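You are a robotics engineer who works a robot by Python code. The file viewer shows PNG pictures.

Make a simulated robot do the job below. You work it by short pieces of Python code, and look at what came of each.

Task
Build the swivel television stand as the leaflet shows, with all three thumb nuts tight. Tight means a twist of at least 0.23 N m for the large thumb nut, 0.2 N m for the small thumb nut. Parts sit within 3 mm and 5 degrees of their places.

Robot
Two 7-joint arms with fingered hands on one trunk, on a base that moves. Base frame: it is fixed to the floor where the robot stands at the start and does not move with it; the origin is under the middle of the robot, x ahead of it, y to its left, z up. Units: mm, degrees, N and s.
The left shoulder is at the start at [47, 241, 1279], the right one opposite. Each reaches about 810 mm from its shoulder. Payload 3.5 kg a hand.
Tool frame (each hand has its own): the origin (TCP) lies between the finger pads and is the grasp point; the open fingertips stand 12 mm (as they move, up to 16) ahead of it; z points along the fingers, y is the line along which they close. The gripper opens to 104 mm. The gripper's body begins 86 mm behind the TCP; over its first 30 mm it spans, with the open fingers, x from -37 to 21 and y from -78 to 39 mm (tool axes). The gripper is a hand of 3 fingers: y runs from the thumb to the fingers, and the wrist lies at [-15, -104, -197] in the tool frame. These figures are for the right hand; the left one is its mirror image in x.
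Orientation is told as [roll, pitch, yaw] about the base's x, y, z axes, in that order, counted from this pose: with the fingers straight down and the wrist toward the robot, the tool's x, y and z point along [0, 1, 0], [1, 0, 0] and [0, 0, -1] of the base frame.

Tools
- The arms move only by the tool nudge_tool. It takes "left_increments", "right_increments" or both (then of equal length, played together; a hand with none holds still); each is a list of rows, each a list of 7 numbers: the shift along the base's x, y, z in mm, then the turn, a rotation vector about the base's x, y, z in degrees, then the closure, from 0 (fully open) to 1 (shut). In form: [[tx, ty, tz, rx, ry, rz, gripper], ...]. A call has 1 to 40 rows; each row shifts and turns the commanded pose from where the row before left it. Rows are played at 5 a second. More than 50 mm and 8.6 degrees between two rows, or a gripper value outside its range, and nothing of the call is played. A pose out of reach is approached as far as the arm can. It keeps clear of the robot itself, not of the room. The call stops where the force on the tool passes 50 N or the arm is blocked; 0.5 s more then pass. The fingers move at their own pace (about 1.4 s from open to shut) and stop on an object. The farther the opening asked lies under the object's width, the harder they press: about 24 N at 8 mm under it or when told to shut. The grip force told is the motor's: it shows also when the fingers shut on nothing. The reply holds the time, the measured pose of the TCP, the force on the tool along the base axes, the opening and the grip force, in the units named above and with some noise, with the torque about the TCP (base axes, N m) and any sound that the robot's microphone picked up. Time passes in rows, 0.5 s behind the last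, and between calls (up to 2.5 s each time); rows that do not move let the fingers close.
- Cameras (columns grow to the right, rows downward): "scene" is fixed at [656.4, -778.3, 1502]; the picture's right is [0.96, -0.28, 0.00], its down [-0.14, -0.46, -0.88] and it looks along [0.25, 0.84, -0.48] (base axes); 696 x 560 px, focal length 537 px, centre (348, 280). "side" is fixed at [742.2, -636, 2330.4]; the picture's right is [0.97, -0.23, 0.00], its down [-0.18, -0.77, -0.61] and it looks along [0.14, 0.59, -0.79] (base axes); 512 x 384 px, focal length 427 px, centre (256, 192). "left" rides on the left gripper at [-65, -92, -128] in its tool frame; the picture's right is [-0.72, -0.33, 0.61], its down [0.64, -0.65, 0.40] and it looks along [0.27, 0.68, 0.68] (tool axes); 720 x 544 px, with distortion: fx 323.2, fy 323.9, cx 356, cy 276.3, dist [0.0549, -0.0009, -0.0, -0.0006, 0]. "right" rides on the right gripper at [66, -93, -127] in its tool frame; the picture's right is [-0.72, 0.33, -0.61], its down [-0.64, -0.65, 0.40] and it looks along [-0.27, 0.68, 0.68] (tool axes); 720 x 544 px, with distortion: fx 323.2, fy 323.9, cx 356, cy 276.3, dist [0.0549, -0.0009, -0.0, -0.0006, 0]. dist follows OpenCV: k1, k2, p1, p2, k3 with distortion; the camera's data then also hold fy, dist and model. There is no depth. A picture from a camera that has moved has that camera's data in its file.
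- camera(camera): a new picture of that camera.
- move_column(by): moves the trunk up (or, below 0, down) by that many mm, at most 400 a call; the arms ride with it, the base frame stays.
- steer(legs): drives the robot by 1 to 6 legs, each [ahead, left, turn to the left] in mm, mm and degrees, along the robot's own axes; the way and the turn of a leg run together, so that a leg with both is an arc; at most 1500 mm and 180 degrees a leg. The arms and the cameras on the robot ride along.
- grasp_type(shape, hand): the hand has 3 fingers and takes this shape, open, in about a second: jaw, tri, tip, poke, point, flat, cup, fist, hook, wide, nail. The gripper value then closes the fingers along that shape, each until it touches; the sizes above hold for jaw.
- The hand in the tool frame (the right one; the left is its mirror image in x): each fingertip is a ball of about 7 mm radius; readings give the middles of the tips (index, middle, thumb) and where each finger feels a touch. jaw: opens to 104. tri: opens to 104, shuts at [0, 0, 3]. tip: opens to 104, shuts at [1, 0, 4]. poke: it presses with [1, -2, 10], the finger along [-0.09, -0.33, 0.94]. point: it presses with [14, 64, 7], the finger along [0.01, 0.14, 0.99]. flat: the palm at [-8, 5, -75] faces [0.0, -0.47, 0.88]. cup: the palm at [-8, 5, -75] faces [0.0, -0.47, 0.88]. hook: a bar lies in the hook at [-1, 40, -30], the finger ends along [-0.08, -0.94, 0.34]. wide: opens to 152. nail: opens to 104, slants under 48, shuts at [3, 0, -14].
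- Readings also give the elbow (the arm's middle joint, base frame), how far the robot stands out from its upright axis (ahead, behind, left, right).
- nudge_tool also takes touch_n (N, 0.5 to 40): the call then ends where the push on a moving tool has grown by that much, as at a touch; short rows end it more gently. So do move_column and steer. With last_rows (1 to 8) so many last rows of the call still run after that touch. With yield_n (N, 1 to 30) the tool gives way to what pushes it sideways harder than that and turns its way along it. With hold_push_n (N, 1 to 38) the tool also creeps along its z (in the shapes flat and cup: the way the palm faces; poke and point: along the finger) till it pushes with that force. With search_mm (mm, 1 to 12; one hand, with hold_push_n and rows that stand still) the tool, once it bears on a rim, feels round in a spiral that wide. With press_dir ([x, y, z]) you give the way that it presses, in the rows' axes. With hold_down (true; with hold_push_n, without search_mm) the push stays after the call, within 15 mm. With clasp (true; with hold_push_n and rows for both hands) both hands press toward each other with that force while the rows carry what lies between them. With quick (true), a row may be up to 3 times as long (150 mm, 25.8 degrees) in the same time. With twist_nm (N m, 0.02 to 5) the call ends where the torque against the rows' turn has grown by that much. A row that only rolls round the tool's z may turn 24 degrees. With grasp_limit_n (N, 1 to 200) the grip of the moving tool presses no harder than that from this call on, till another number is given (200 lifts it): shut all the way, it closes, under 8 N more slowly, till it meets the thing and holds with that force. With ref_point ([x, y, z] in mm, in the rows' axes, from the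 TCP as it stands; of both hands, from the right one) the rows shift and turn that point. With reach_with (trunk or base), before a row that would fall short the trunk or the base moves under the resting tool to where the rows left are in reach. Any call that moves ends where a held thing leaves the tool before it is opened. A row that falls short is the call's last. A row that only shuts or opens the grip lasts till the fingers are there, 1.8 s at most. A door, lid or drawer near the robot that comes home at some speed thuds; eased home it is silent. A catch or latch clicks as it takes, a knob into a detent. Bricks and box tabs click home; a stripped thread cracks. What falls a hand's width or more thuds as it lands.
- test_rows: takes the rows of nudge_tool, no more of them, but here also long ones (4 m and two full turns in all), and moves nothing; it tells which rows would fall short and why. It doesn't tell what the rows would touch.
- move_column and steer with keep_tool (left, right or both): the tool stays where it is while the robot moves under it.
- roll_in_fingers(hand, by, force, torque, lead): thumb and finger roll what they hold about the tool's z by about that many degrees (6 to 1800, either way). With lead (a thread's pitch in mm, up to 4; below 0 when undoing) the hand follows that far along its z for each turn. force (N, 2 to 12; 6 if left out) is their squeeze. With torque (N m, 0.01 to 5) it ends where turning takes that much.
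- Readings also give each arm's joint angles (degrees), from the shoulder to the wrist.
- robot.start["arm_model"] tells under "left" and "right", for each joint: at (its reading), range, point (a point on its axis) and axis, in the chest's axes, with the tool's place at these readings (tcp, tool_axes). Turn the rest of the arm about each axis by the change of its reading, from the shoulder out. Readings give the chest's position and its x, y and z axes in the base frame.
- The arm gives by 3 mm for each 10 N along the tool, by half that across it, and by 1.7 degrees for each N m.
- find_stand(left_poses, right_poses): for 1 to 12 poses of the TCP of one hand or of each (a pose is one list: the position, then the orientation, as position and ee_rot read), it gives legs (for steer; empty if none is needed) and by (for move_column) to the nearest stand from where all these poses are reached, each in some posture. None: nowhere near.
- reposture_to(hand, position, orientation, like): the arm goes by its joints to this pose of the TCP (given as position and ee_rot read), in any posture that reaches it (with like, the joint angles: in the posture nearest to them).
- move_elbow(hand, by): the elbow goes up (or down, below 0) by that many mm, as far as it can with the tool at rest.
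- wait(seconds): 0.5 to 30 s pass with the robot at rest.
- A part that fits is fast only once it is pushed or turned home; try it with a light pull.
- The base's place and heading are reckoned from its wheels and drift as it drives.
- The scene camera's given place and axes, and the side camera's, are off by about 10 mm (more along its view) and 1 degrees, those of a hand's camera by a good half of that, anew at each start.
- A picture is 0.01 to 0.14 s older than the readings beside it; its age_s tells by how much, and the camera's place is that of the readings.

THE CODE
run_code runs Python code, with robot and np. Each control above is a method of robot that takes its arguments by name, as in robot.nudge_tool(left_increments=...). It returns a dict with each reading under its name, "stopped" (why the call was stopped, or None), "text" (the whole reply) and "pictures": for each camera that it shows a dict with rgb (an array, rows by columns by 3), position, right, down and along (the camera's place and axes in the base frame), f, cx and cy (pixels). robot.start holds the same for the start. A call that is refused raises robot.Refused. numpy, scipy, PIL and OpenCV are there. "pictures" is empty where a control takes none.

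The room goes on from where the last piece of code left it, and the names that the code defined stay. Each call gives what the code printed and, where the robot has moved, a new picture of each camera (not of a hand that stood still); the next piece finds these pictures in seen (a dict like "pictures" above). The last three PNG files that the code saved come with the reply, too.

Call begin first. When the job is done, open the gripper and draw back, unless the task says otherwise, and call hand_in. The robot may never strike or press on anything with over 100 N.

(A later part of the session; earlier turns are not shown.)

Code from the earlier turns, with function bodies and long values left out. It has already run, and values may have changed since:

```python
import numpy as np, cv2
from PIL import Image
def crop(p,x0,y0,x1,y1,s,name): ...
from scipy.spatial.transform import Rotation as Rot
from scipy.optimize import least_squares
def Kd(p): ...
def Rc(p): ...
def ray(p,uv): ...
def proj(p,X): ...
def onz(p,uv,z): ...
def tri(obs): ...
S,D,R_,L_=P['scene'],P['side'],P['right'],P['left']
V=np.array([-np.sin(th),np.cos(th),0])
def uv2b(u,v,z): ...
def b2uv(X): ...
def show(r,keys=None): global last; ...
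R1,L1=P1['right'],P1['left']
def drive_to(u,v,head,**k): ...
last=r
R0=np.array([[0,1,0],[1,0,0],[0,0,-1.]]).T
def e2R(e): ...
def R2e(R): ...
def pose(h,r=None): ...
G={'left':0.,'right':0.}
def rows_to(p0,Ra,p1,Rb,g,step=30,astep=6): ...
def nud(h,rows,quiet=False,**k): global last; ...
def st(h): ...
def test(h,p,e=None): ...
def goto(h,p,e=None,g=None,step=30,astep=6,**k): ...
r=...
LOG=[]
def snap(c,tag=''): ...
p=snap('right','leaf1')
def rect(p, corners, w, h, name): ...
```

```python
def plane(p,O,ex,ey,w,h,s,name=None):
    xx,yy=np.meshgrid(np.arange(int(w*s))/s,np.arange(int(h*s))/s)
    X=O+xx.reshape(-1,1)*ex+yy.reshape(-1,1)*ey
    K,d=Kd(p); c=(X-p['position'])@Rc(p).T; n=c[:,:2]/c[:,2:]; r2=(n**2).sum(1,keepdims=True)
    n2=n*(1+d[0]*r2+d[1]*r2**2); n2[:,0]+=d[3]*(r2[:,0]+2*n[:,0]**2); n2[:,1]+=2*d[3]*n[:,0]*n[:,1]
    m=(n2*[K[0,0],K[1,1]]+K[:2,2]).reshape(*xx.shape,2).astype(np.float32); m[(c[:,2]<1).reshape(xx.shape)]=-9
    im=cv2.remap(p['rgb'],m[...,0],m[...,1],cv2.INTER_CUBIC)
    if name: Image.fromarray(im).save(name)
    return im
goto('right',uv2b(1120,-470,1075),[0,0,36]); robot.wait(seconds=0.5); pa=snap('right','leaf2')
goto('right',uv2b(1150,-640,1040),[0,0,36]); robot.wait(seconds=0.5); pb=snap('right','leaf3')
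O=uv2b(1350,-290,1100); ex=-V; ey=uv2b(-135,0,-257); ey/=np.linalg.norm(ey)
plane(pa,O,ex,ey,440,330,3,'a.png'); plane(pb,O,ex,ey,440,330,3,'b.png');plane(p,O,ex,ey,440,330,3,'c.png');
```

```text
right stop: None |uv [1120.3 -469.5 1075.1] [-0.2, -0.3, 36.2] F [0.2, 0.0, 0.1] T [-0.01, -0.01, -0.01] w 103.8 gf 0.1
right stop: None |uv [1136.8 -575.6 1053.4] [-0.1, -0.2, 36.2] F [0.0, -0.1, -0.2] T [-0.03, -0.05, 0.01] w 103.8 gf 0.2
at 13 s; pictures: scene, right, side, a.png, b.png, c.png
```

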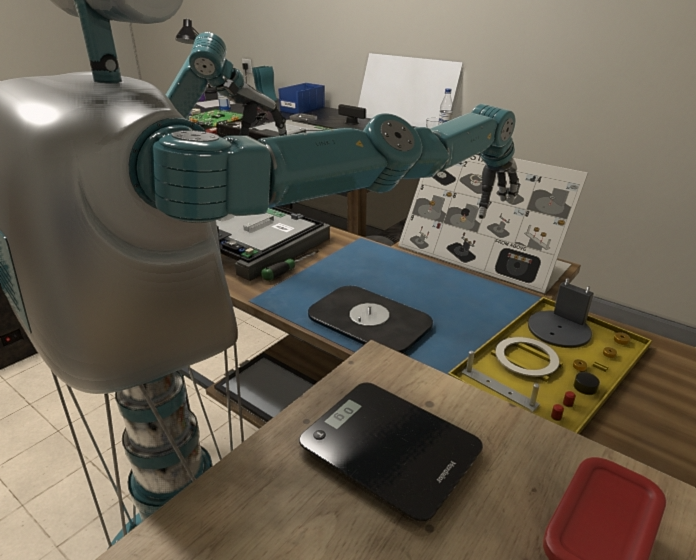

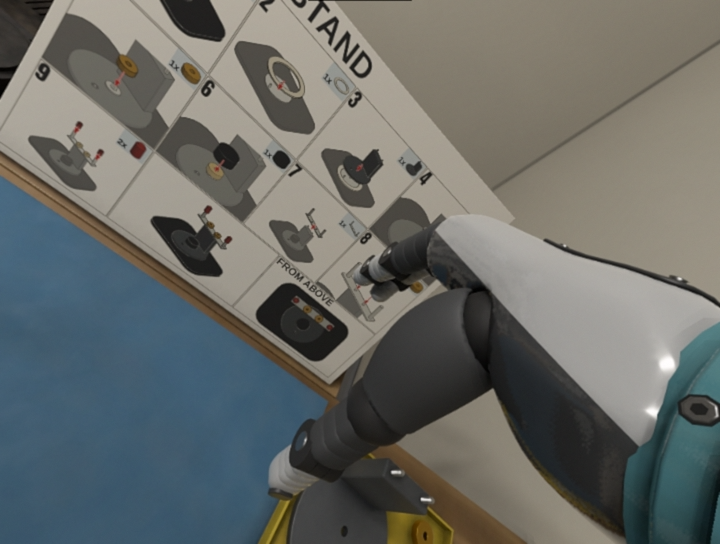

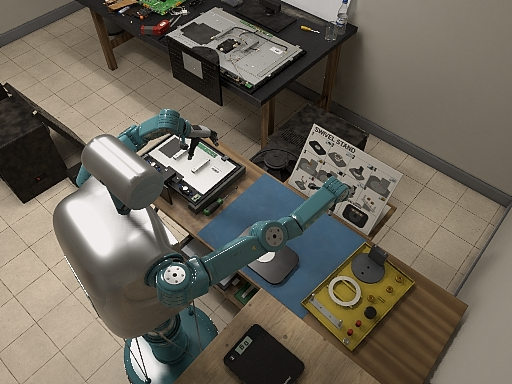

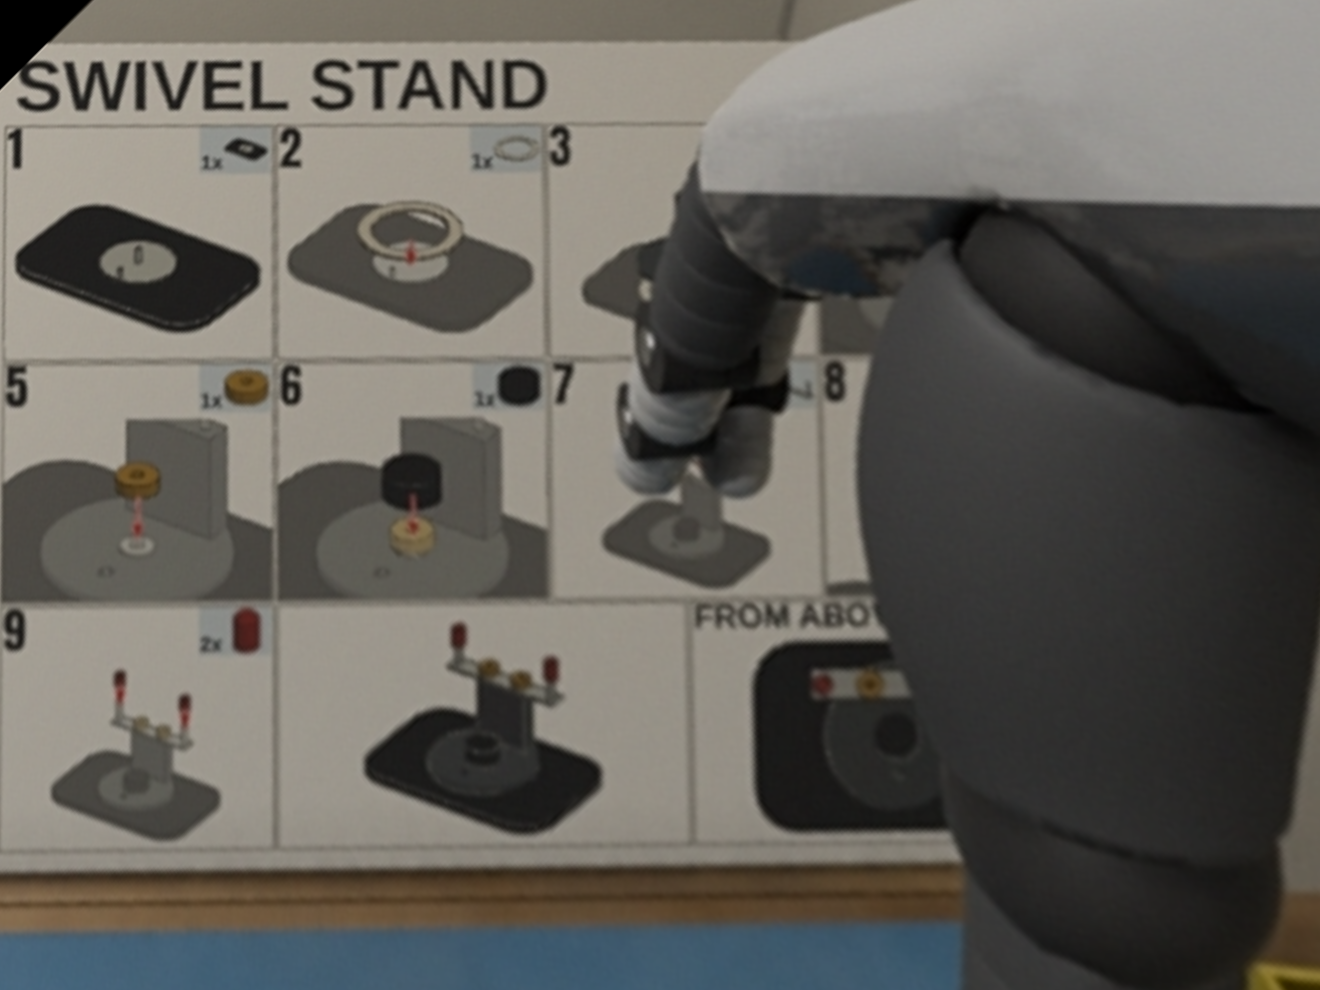

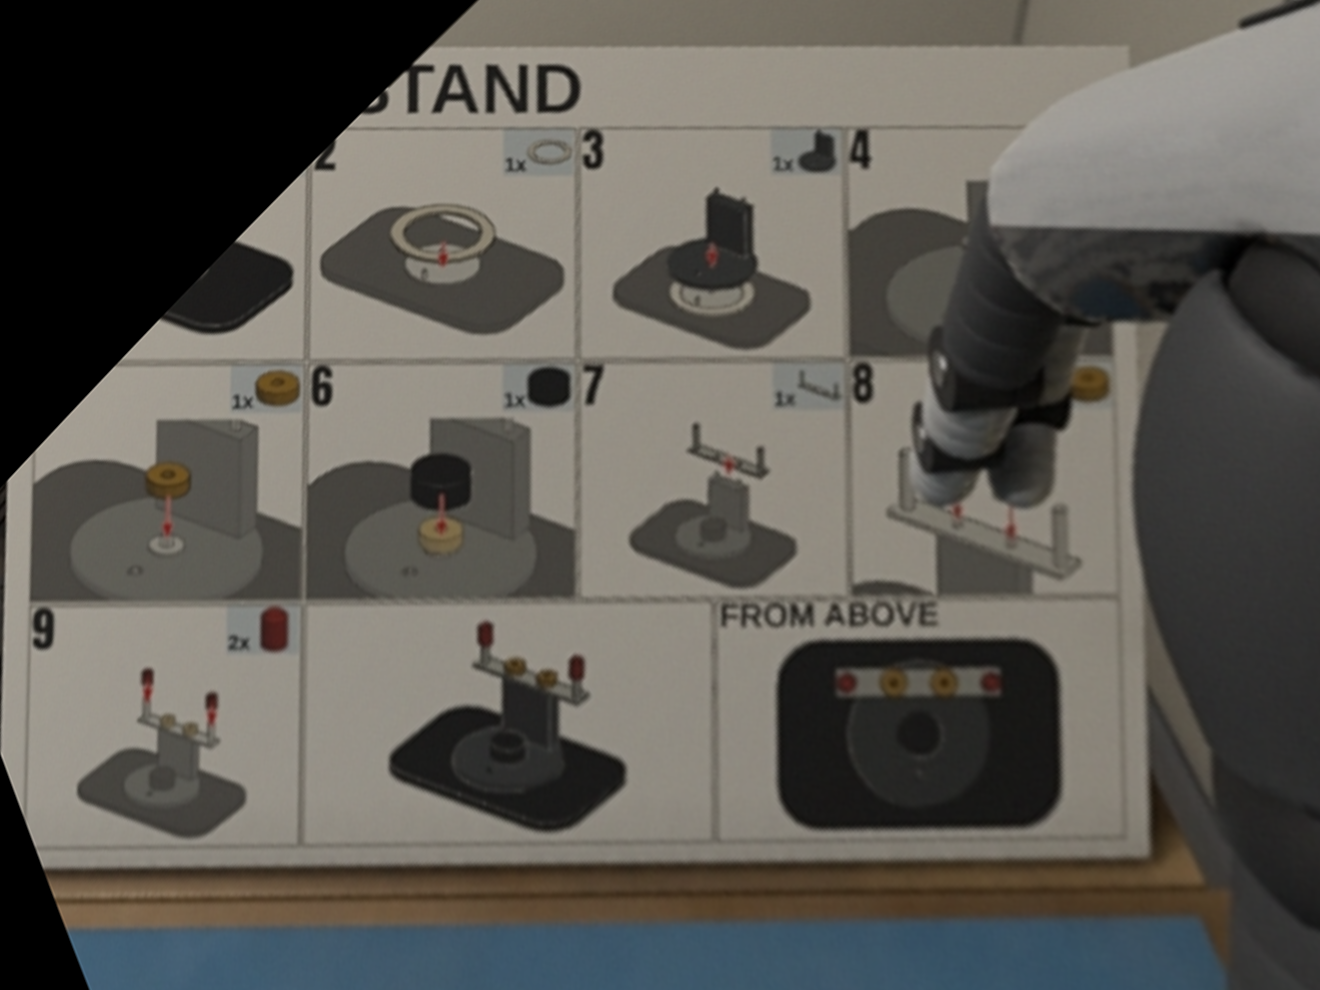

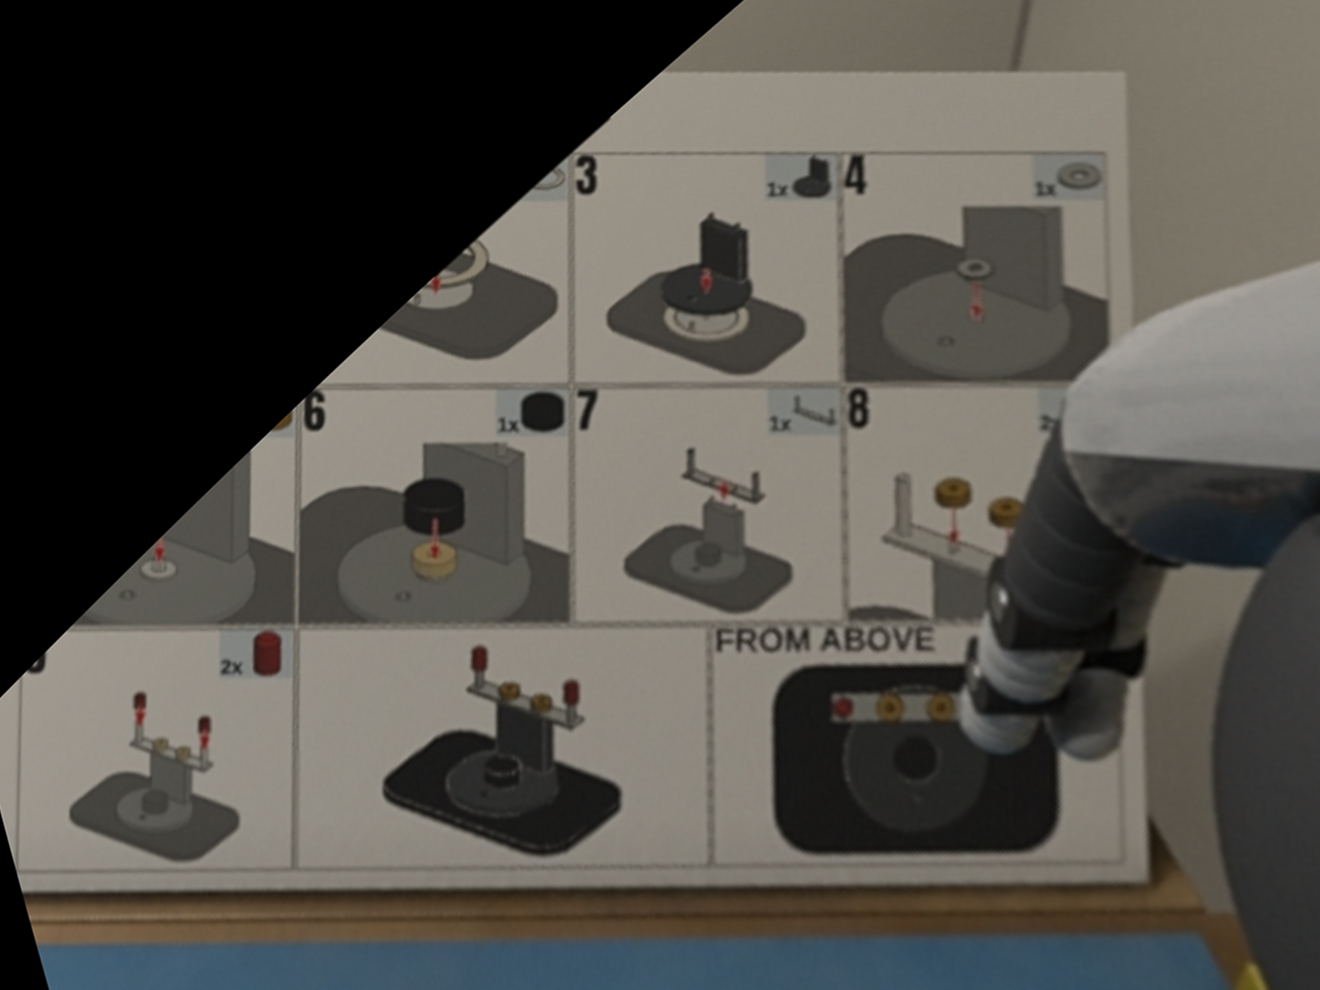

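```python
print(last['text'])
goto('right',uv2b(980,-640,1060),[0,0,10]); 
goto('right',uv2b(860,-780,1040),[0,0,-10]); robot.wait(seconds=0.5); pa=snap('right','tray1')
print(last['right_elbow'],b2uv(last['right_elbow']),last['right_joint angles'])
```

```text
time_s: 12.6
left_position: [798.2, 482.1, 1150.8]
left_ee_rot: [0.0, 0.1, 25.8]
left_force: [0.2, 0.0, 0.3]
left_wrist_torque: [0.0, -0.01, -0.02]
left_grip_width: 103.7
left_grip_force: 0.0
left_shape: jaw
left_fingertips: [[-5.7, 58.2, 2.4], [10.3, 59.1, 3.8], [-0.3, -59.0, 1.2]]
left_joint angles: [57.7, 41.2, -29.0, 131.1, 49.8, -115.4, 51.6]
left_elbow: [543.7, 587.3, 1158.3]
right_position: [1258.0, 202.5, 1053.4]
right_ee_rot: [-0.1, -0.2, 36.2]
right_force: [0.0, -0.1, -0.2]
right_wrist_torque: [-0.03, -0.05, 0.01]
right_grip_width: 103.8
right_grip_force: 0.2
right_shape: jaw
right_fingertips: [[5.5, 58.1, 3.2], [-10.7, 59.0, 3.5], [0.5, -58.4, 3.0]]
right_joint angles: [85.9, 8.6, -49.9, 17.8, 54.4, -55.9, -6.4]
right_elbow: [927.5, 3.7, 1254.7]
right hand out of reach, approached as far as the arm can: row 4 (row 4: the arm is stretched; short by 8.0 mm and 0.0 degrees)
right joints allow a turn about the tool's z of: [30.0, 0.0]
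trunk travel left (down, up): [-375.0, 379.0]
robot x, y, heading: [503.7, 90.8, 25.6]
stands out: [807.0, 240.0, 502.0, 337.0]
chest position: [527.4, 102.1, 1280.4]
chest axes: [[0.8984, 0.4327, -0.0754], [-0.434, 0.9009, 0.0001], [0.068, 0.0326, 0.9972]]
right stop: None |uv [ 981.2 -639.2 1060.7] [0.2, -0.3, 9.5] F [-0.4, 1.1, -0.4] T [0.02, -0.02, 0.02] w 103.8 gf 0.0
right stop: None |uv [ 861.4 -780.6 1038. ] [0.2, 0.4, -9.9] F [0.0, -0.1, -0.8] T [0.01, 0.0, -0.01] w 103.8 gf 0.2
[855.0, -321.3, 1223.1] [ 502.85412863 -762.493551   1223.1       ] [51.6, 73.7, -47.2, 103.6, 47.1, -76.2, 63.9]
at 17 s; pictures: scene, right, side
```

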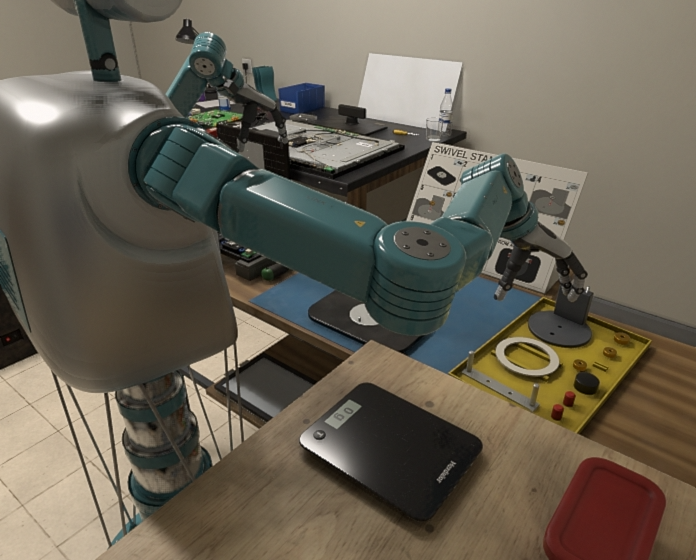

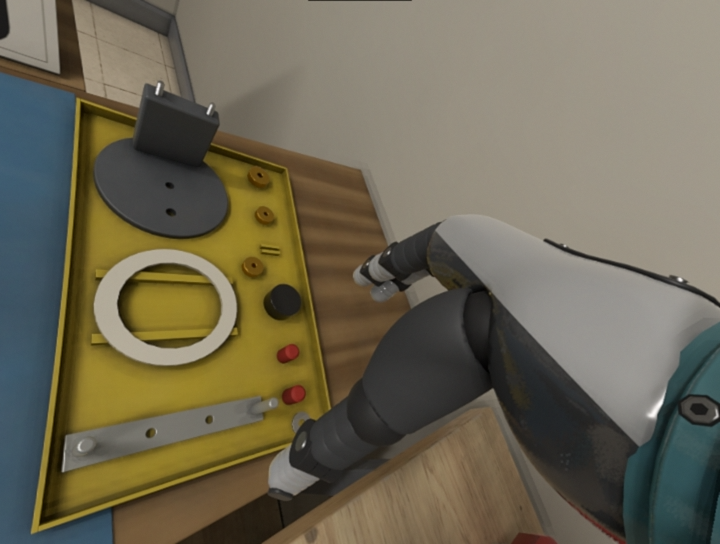

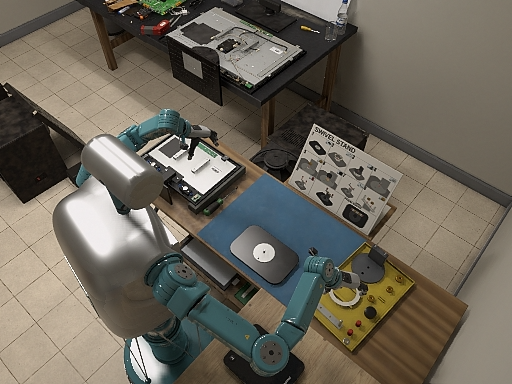

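```python
def look(h,uvz,e,tag=''):
    goto(h,uv2b(*uvz),e); 
    global last
    last=robot.wait(seconds=0.6); return snap(h,tag)
T=[pa]
for t,e in [((850,-880,1010),[0,0,-30]),((930,-860,980),[0,0,10]),((870,-800,980),[0,0,-55])]:
    r=test('right',uv2b(*t),e); print(r['text'][:150])
    if 'every row' in r['text']: T.append(look('right',t,e,'tray'))
for i,pp in enumerate(T[1:]): Image.fromarray(pp['rgb']).resize((1440,1088),Image.LANCZOS).save('abc'[i]+'.png')
```

```text
every row is in reach
right fingertips at the last pose, as now bent (base frame): [[1257.0, -236.0, 1008.0], [1249.0, -252.0, 1007.0], [1153.0, -183.
right stop: None |uv [ 848.5 -879.4 1011.1] [-0.5, -0.1, -29.8] F [1.0, -0.3, 0.8] T [0.02, 0.0, -0.01] w 103.8 gf 0.0
every row is in reach
right fingertips at the last pose, as now bent (base frame): [[1315.0, -134.0, 977.0], [1319.0, -150.0, 976.0], [1200.0, -159.0,
right stop: None |uv [ 929.9 -860.2  980.8] [0.1, 0.2, 9.6] F [0.1, -0.8, -0.5] T [0.0, 0.0, -0.01] w 103.8 gf 0.1
every row is in reach
right fingertips at the last pose, as now bent (base frame): [[1213.0, -180.0, 976.0], [1199.0, -191.0, 975.0], [1141.0, -88.0, 
right stop: None |uv [ 869.8 -800.5  979.7] [0.3, 0.0, -54.8] F [0.7, 0.0, -0.1] T [-0.04, 0.01, 0.01] w 103.8 gf 0.0
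at 25 s; pictures: scene, right, side, a.png, b.png, c.png
```

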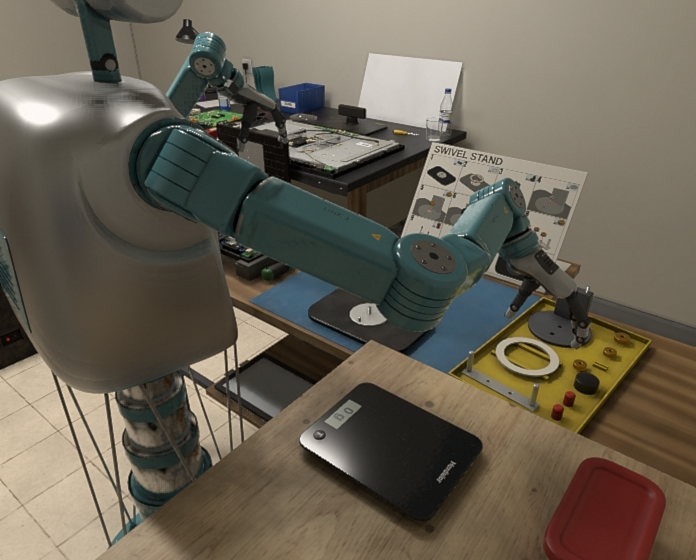

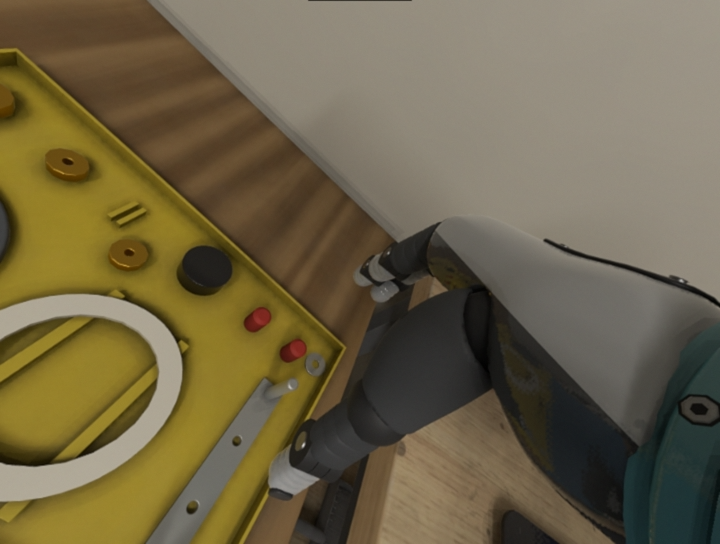

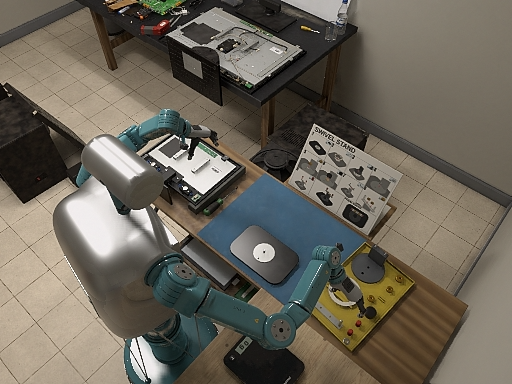

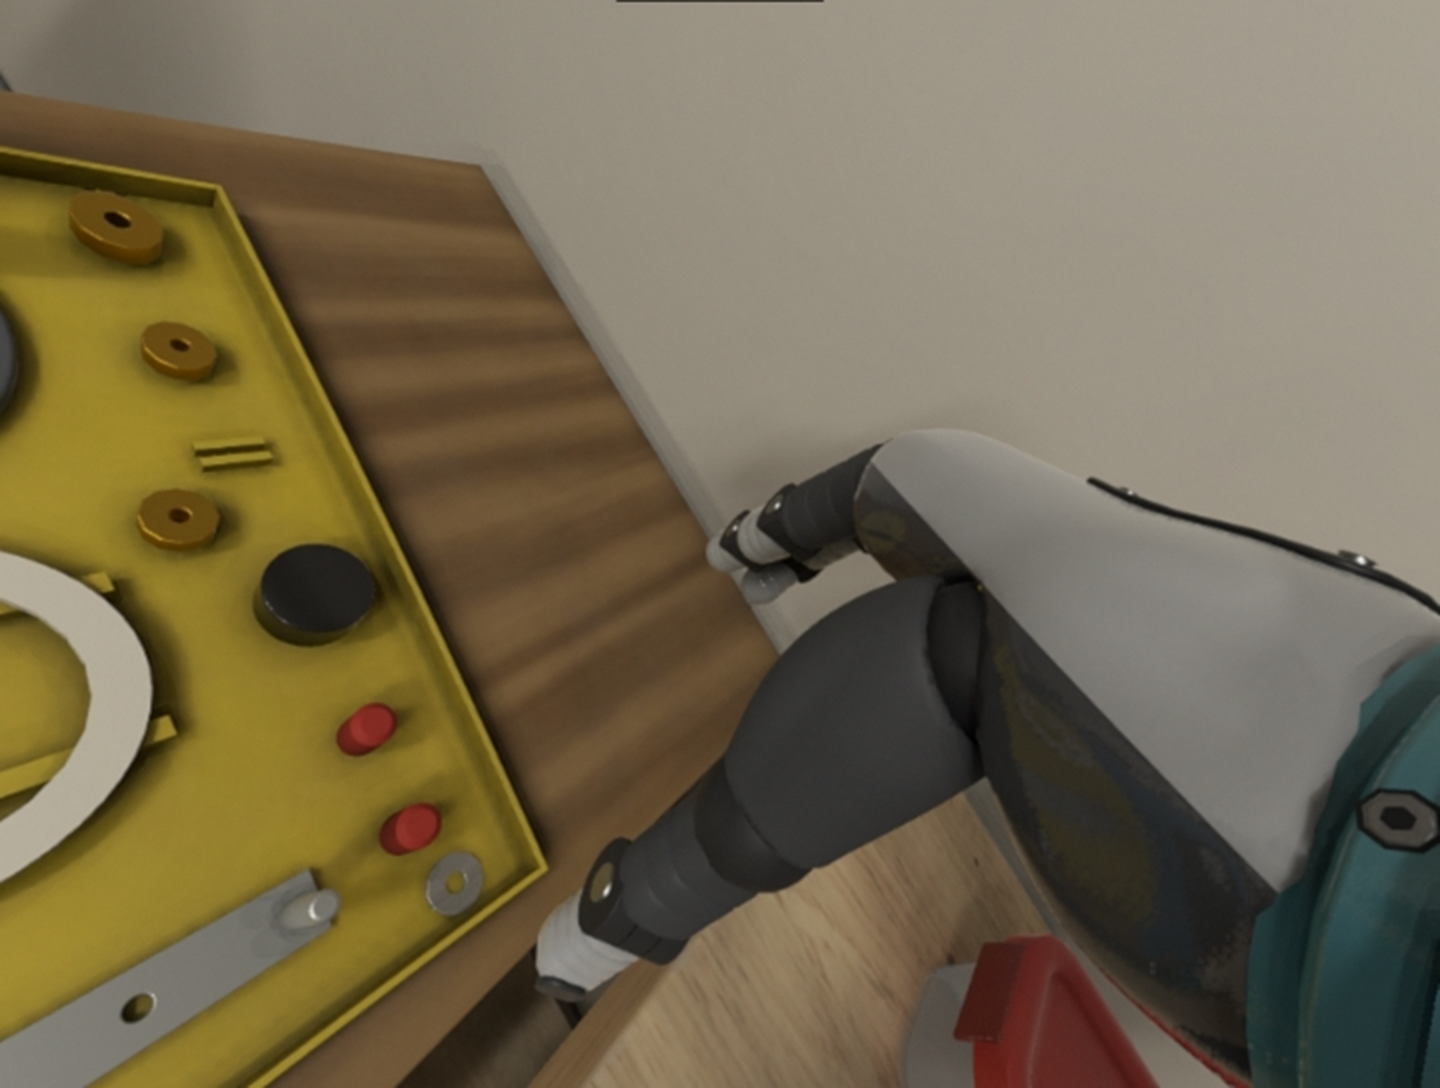

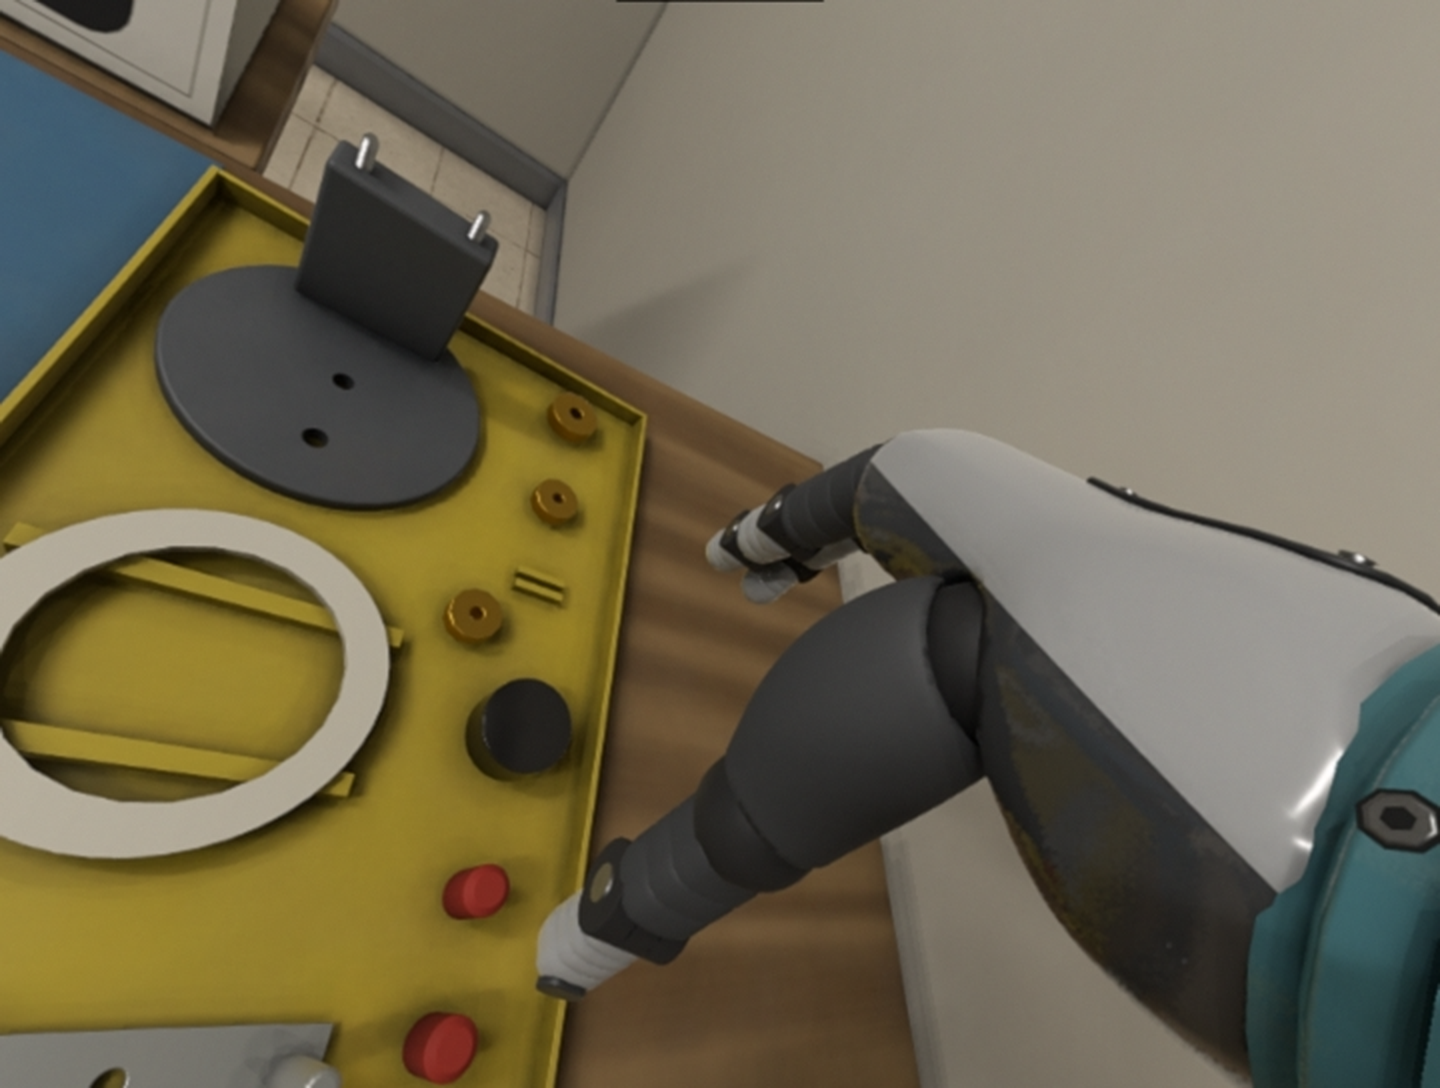

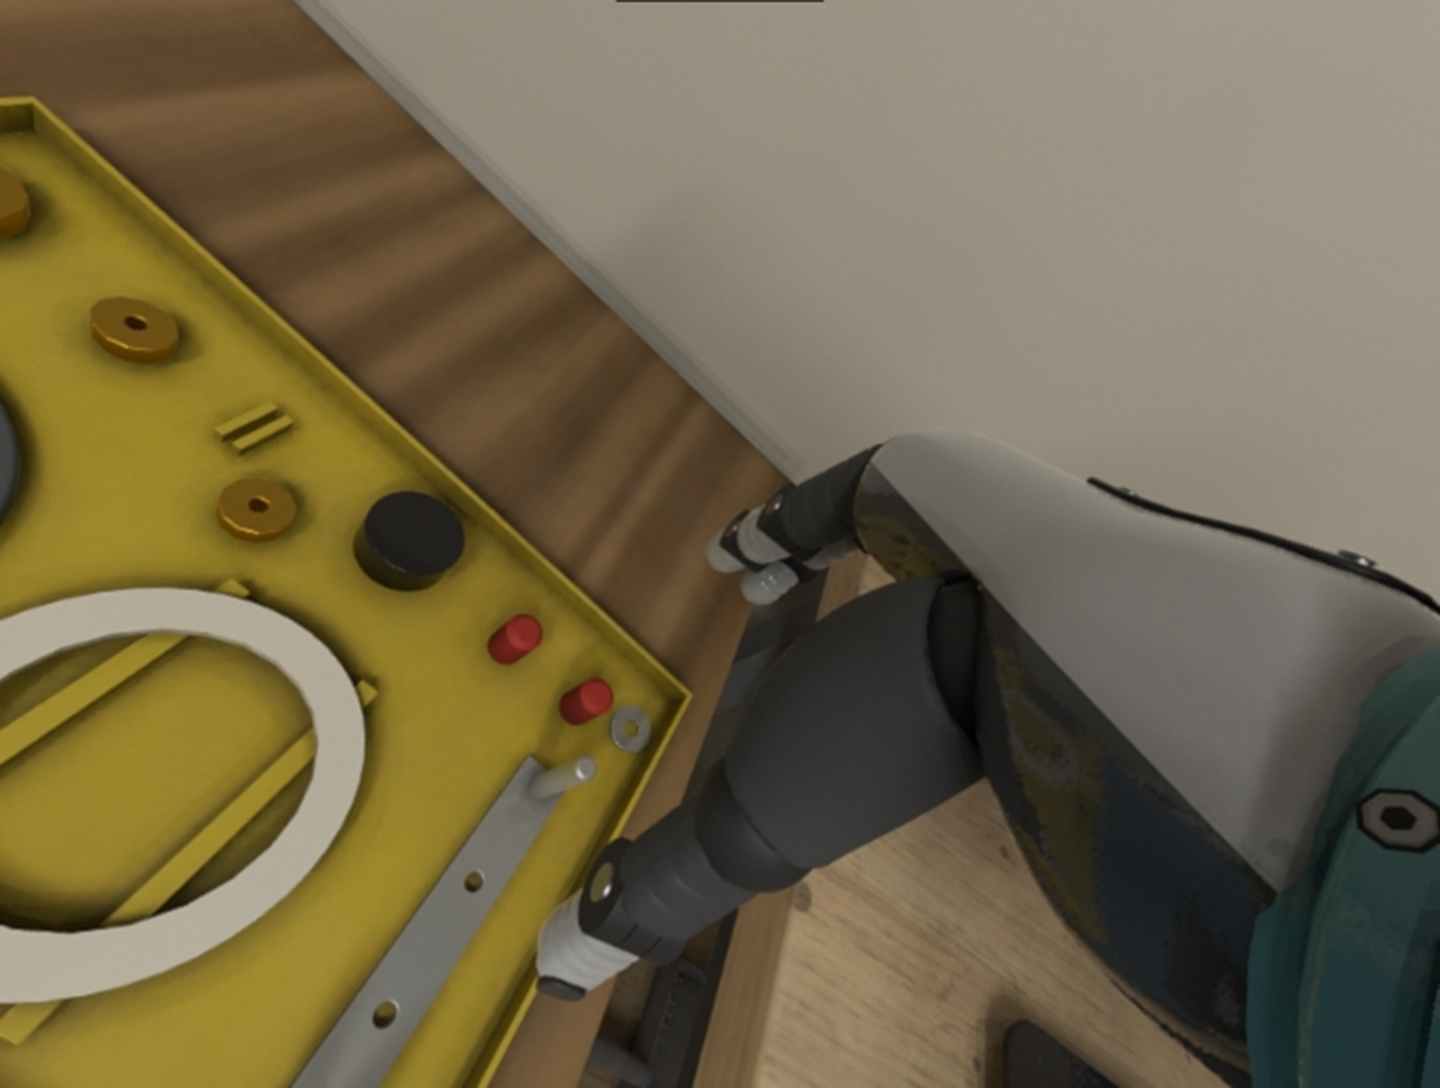

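```python
for t,e in [((900,-820,1000),[-25,0,0]),((900,-800,1000),[10,25,0]),((880,-840,990),[0,-20,0])]:
    r=test('right',uv2b(*t),e); print(r['text'][:150])
    if 'every row' in r['text']: T.append(look('right',t,e,'tray'))
for i,pp in enumerate(T[4:]): Image.fromarray(pp['rgb']).resize((1440,1088),Image.LANCZOS).crop((0,0,900,1088)).save('abc'[i]+'.png')
for pp in T:
    tp,tR=pp['right_pose']; print((tR.T@(pp['position']-tp)).round(2),(Rc(pp)@tR).round(4).ravel())
```

```text
every row is in reach
right fingertips at the last pose, as now bent (base frame): [[1268.0, -130.0, 994.0], [1269.0, -146.0, 1000.0], [1151.0, -135.0
right stop: None |uv [ 901.1 -821.6  999.9] [-25.1, -0.3, 0.0] F [0.3, -0.6, -0.2] T [-0.01, 0.0, -0.02] w 103.8 gf 0.1
every row is in reach
right fingertips at the last pose, as now bent (base frame): [[1249.0, -111.0, 972.0], [1248.0, -128.0, 968.0], [1143.0, -117.0,
right stop: None |uv [ 899.3 -799.6  999.3] [9.8, 25.0, 0.1] F [-0.1, -0.2, -0.2] T [0.0, 0.05, -0.01] w 103.8 gf 0.0
every row is in reach
right fingertips at the last pose, as now bent (base frame): [[1260.0, -156.0, 1007.0], [1262.0, -173.0, 1006.0], [1150.0, -162.
right stop: None |uv [ 879.4 -838.9  989.9] [0.0, -20.1, 0.3] F [-0.4, 0.1, -0.6] T [0.02, 0.01, 0.01] w 103.8 gf 0.0
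[  66.34  -93.93 -130.22] [-0.7171  0.3249 -0.6167 -0.6424 -0.6514  0.4037 -0.2706  0.6857  0.6758]
[  66.56  -93.2  -128.41] [-0.7192  0.3253 -0.6139 -0.6404 -0.6534  0.4039 -0.2697  0.6836  0.6782]
[  65.32  -92.95 -126.82] [-0.7189  0.3252 -0.6142 -0.6407 -0.6528  0.4042 -0.2694  0.6842  0.6776]
[  65.67  -93.72 -127.21] [-0.7197  0.3257 -0.6131 -0.6409 -0.6515  0.406  -0.2672  0.6851  0.6777]
[  65.62  -94.35 -126.04] [-0.7181  0.3284 -0.6137 -0.6429 -0.6509  0.4038 -0.2668  0.6844  0.6785]
[  66.91  -95.11 -127.41] [-0.7189  0.3265 -0.6138 -0.6411 -0.6528  0.4035 -0.2689  0.6835  0.6786]
[  65.81  -92.36 -127.26] [-0.7182  0.3251 -0.6151 -0.6407 -0.6535  0.4028 -0.2711  0.6834  0.6778]
at 33 s; pictures: scene, right, side, a.png, b.png, c.png
```

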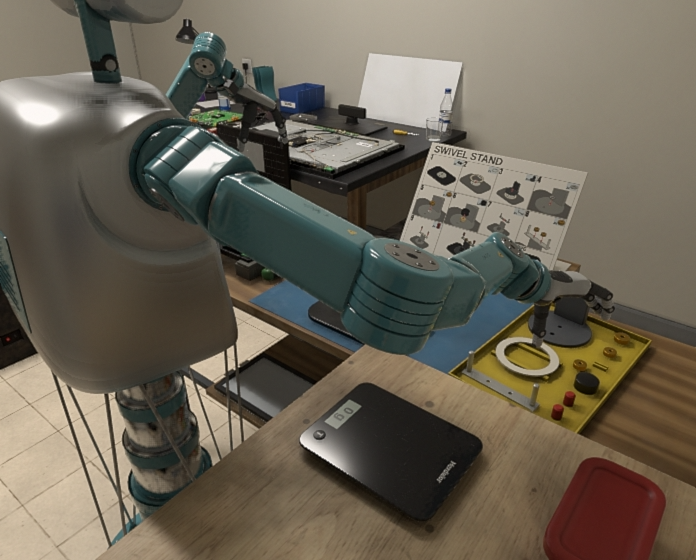

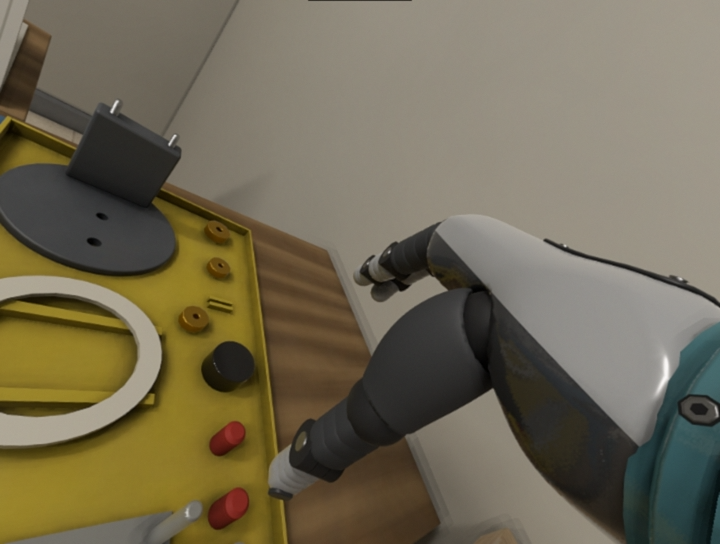

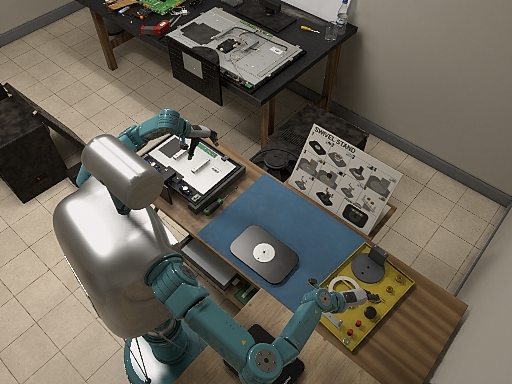

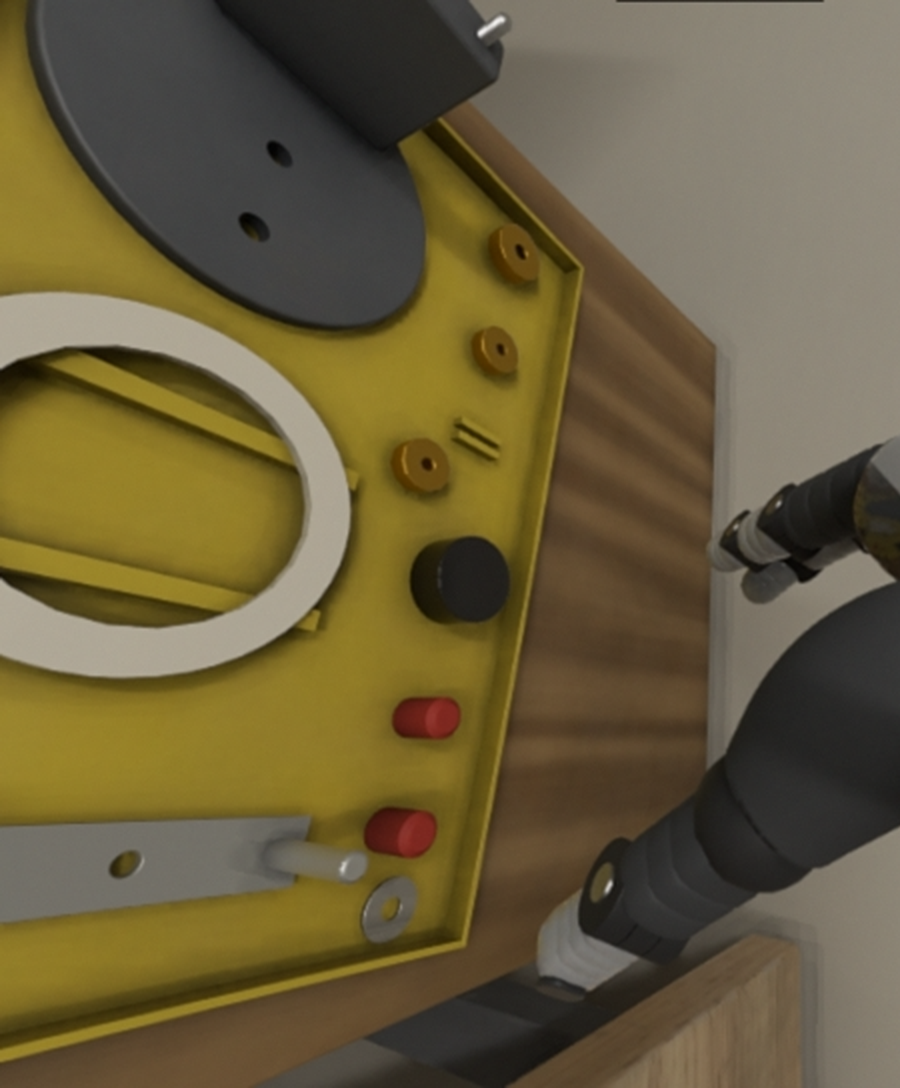

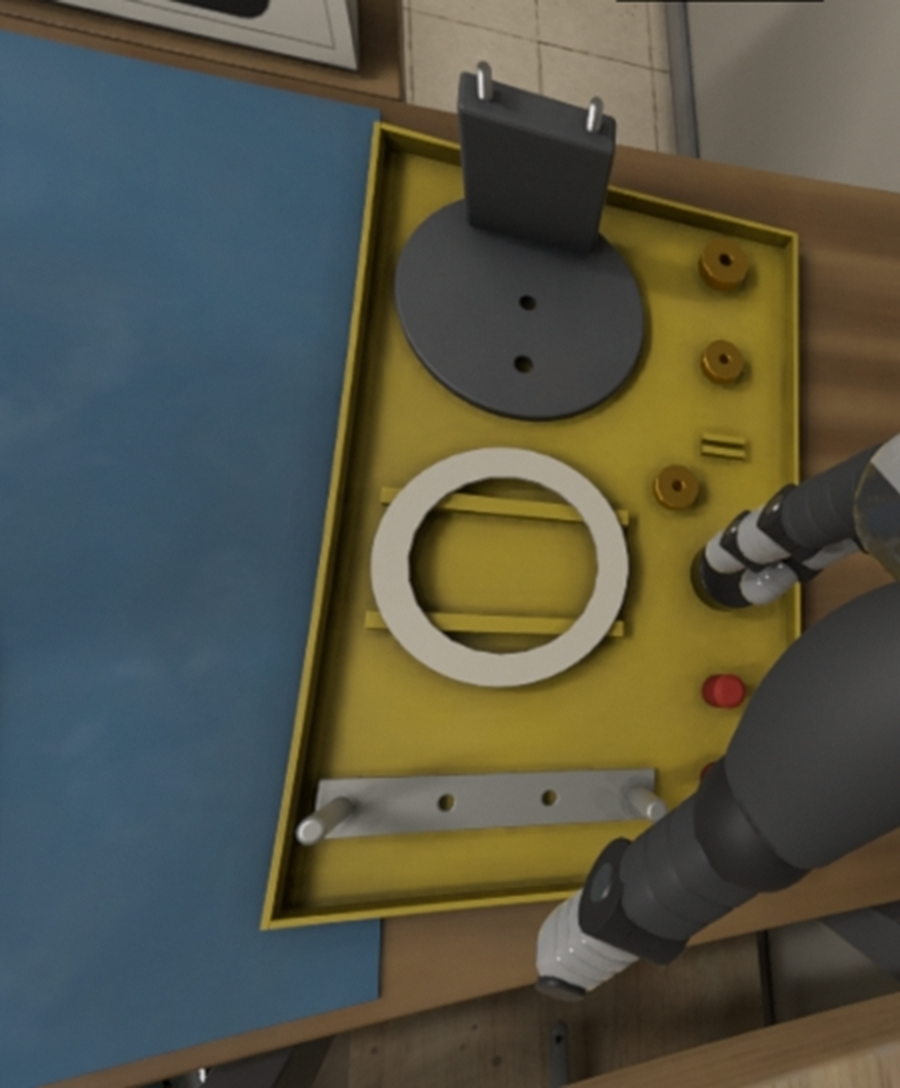

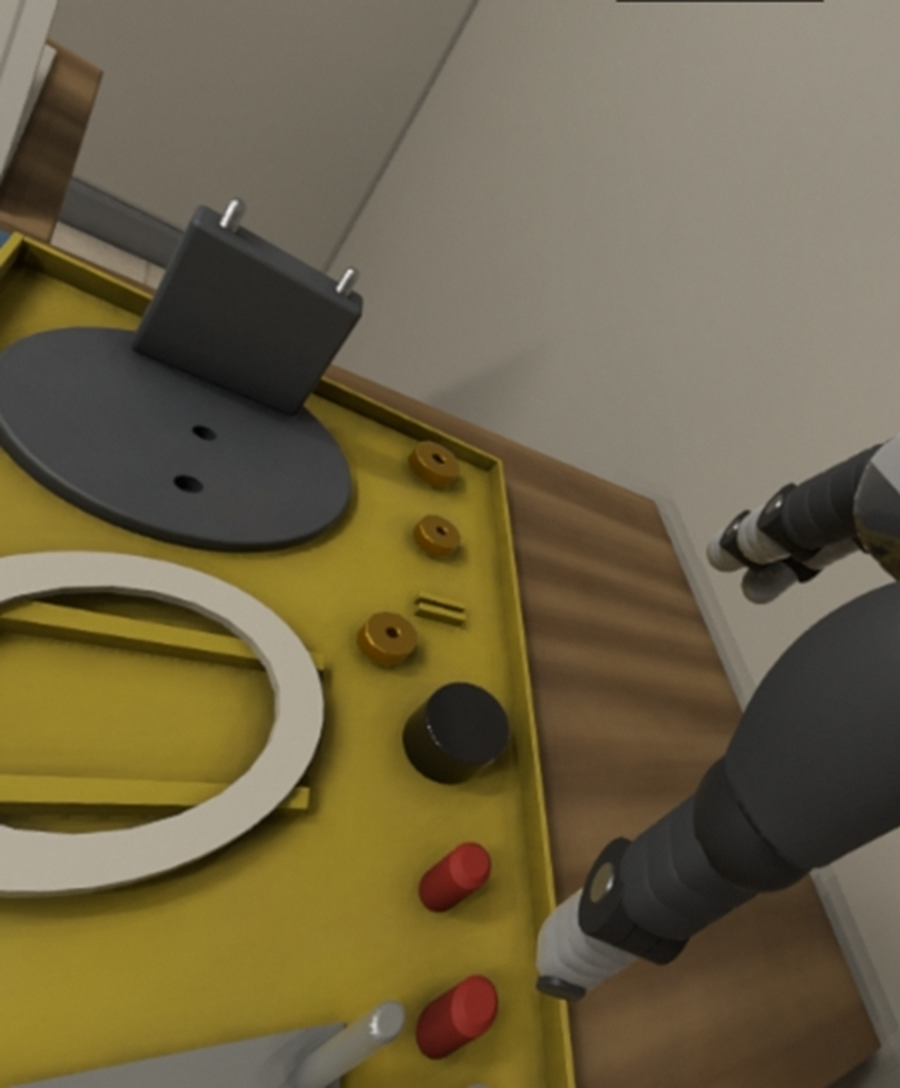

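```python
def h2(d): return {k:(np.array(v)/2-0.25) for k,v in d.items()}
OBS=[(T[0],{k:np.array(v)-0.25 for k,v in dict(nL=(260,175.5),nS1=(265.5,214),nS2=(254,266),cap=(286,299),r1=(292,351),r2=(298,393.5),bR=(209.5,419.5),bL=(150.5,433),tc=(169,185.5),tp=(171,212),BR=(287,168),BL=(77,98),FL=(32,533)).items()}),
(T[1],h2(dict(nL=(117,218),nS1=(180,345),nS2=(179,515),cap=(318,588),r1=(375,724),r2=(418,824),w=(454,883),bR=(138,1007),BR=(221,185),FR=(548,869),pR=(323,905)))),
(T[2],h2(dict(nL=(576,413),nS1=(558,498),nS2=(478,613),cap=(527,725),r1=(485,888),r2=(448,1046),tc=(343,381),tp=(314,437),BR=(647,415),BL=(217,167),sL=(369,140),sR=(483,217)))),
(T[3],h2(dict(nS1=(135,322),nS2=(259,505),cap=(414,531),r1=(523,634),r2=(595,696),w=(630,729),bR=(474,881),bL=(385,1013),BR=(35,97),FR=(692,696),pR=(585,768)))),
(T[4],h2(dict(nL=(521,251),nS1=(501,349),nS2=(428,464),cap=(475,578),r1=(442,718),r2=(416,832),w=(390,909),bR=(126,863),tc=(279,153),tp=(254,226),BR=(583,266),FR=(467,946),pR=(351,866),sR=(504,22)))),
(T[5],h2(dict(nL=(725,260),nS1=(724,359),nS2=(677,485),r1=(728,692),bR=(549,797),bL=(446,802),tc=(527,302),tp=(523,364),BR=(797,233),BL=(375,122),FL=(261,929),sL=(484,68),sR=(596,103),pL=(310,831)))),
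(T[6],h2(dict(nL=(438,458),nS1=(441,531),nS2=(393,632),cap=(465,725),r1=(471,862),r2=(477,1000),tc=(204,432),tp=(188,483),BR=(501,459),BL=(17,233),pR=(387,1019),sL=(237,205),sR=(352,274)))),
]
CAL={'right':np.zeros(6),'left':np.zeros(6),'scene':np.zeros(6),'side':np.zeros(6)}
def corr(p,c=None):
    if p.get('corr'): return p
    c=CAL[p['cam']] if c is None else c
    q=dict(p); Rm=Rc(p); u_,_,vt=np.linalg.svd(Rm); Rm=u_@vt
    q['position']=np.array(p['position'])+Rm.T@c[3:6]; Rn=Rot.from_rotvec(c[:3],degrees=True).as_matrix()@Rm
    q['right'],q['down'],q['along']=Rn; q['corr']=True; return q
def BA(OBS,cams=('right',),sp=0.3,sa=0.05,verbose=True):
    names=sorted({k for _,o in OBS for k in o if sum(k in o2 for _,o2 in OBS)>1})
    X0=np.array([tri([(corr(p),o[k]) for p,o in OBS if k in o])[0] for k in names])
    nc=len(cams); n=len(OBS)
    def un(x): return x[:6*nc].reshape(nc,6),x[6*nc:6*nc+6*n].reshape(n,6),x[6*nc+6*n:].reshape(-1,3)
    def f(x,split=False):
        c,e,X=un(x); res=[]
        for i,(p,o) in enumerate(OBS):
            q=corr(p,(c[cams.index(p['cam'])] if p['cam'] in cams else CAL[p['cam']])+e[i]); ks=[k for k in o if k in names]
            res.append(((proj(q,X[[names.index(k) for k in ks]])-np.array([o[k] for k in ks]))/0.4).ravel())
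        if split: return res
        return np.concatenate(res+[(c/[1,1,1,6,6,6]).ravel(),(e/[sa,sa,sa,sp,sp,sp]).ravel()])
    s=least_squares(f,np.r_[np.concatenate([CAL[c] for c in cams]),np.zeros(6*n),X0.ravel()],loss='soft_l1')
    c,e,X=un(s.x); cov=np.linalg.inv(s.jac.T@s.jac)
    if verbose:
        print('cal',c.round(2),'sd',np.sqrt(np.diag(cov))[:6*nc].round(2)); print('rms px',[round(float(np.sqrt((r**2).mean())*.4),2) for r in f(s.x,True)]); print(e.round(2))
    return c,dict(zip(names,X))
c,PT=BA(OBS); CAL['right']=c[0]
for k,v in PT.items(): print(k,b2uv(v).round(1))
print(robot.camera(camera='right').keys())
```

```text
cal [[-0.02 -0.37 -0.18  9.08 -8.02 -9.26]] sd [0.15 0.12 0.15 0.72 1.09 0.91]
rms px [0.34, 0.38, 0.44, 0.4, 0.41, 0.26, 0.38]
[[ 0.02  0.07  0.   -0.93  0.08  0.12]
 [ 0.04 -0.03 -0.    0.04  0.21  0.17]
 [-0.06  0.01 -0.    0.21 -0.18  0.04]
 [-0.12 -0.01  0.02  0.02 -0.25  0.01]
 [ 0.02 -0.04 -0.03  0.37 -0.01 -0.1 ]
 [ 0.01 -0.01  0.01  0.08  0.1  -0.05]
 [ 0.01  0.02 -0.   -0.41  0.01 -0.24]]
BL [1201.4 -700.6  837.9]
BR [1176.7 -940.6  837.7]
FL [ 819.4 -663.   840.3]
FR [ 796.3 -901.3  840.8]
bL [ 855.3 -729.2  830.7]
bR [ 850.8 -775.3  830.6]
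cap [ 959.3 -878.3  840.8]
nL [1151.7 -889.4  838.1]
nS1 [1088.  -884.1  835.9]
nS2 [1008.3 -849.1  837.8]
pR [ 846.5 -818.5  874.3]
r1 [ 894.  -866.1  848.5]
r2 [ 848.5 -861.9  848. ]
sL [1161.9 -753.9  922.8]
sR [1156.9 -800.3  922.5]
tc [1112.8 -772.   833.3]
tp [1075.9 -768.3  834.2]
w [ 816.6 -869.1  828.7]
dict_keys(['stopped', 'text', 'taken', 'pictures'])
at 33 s; pictures: none, as the robot has not moved
```

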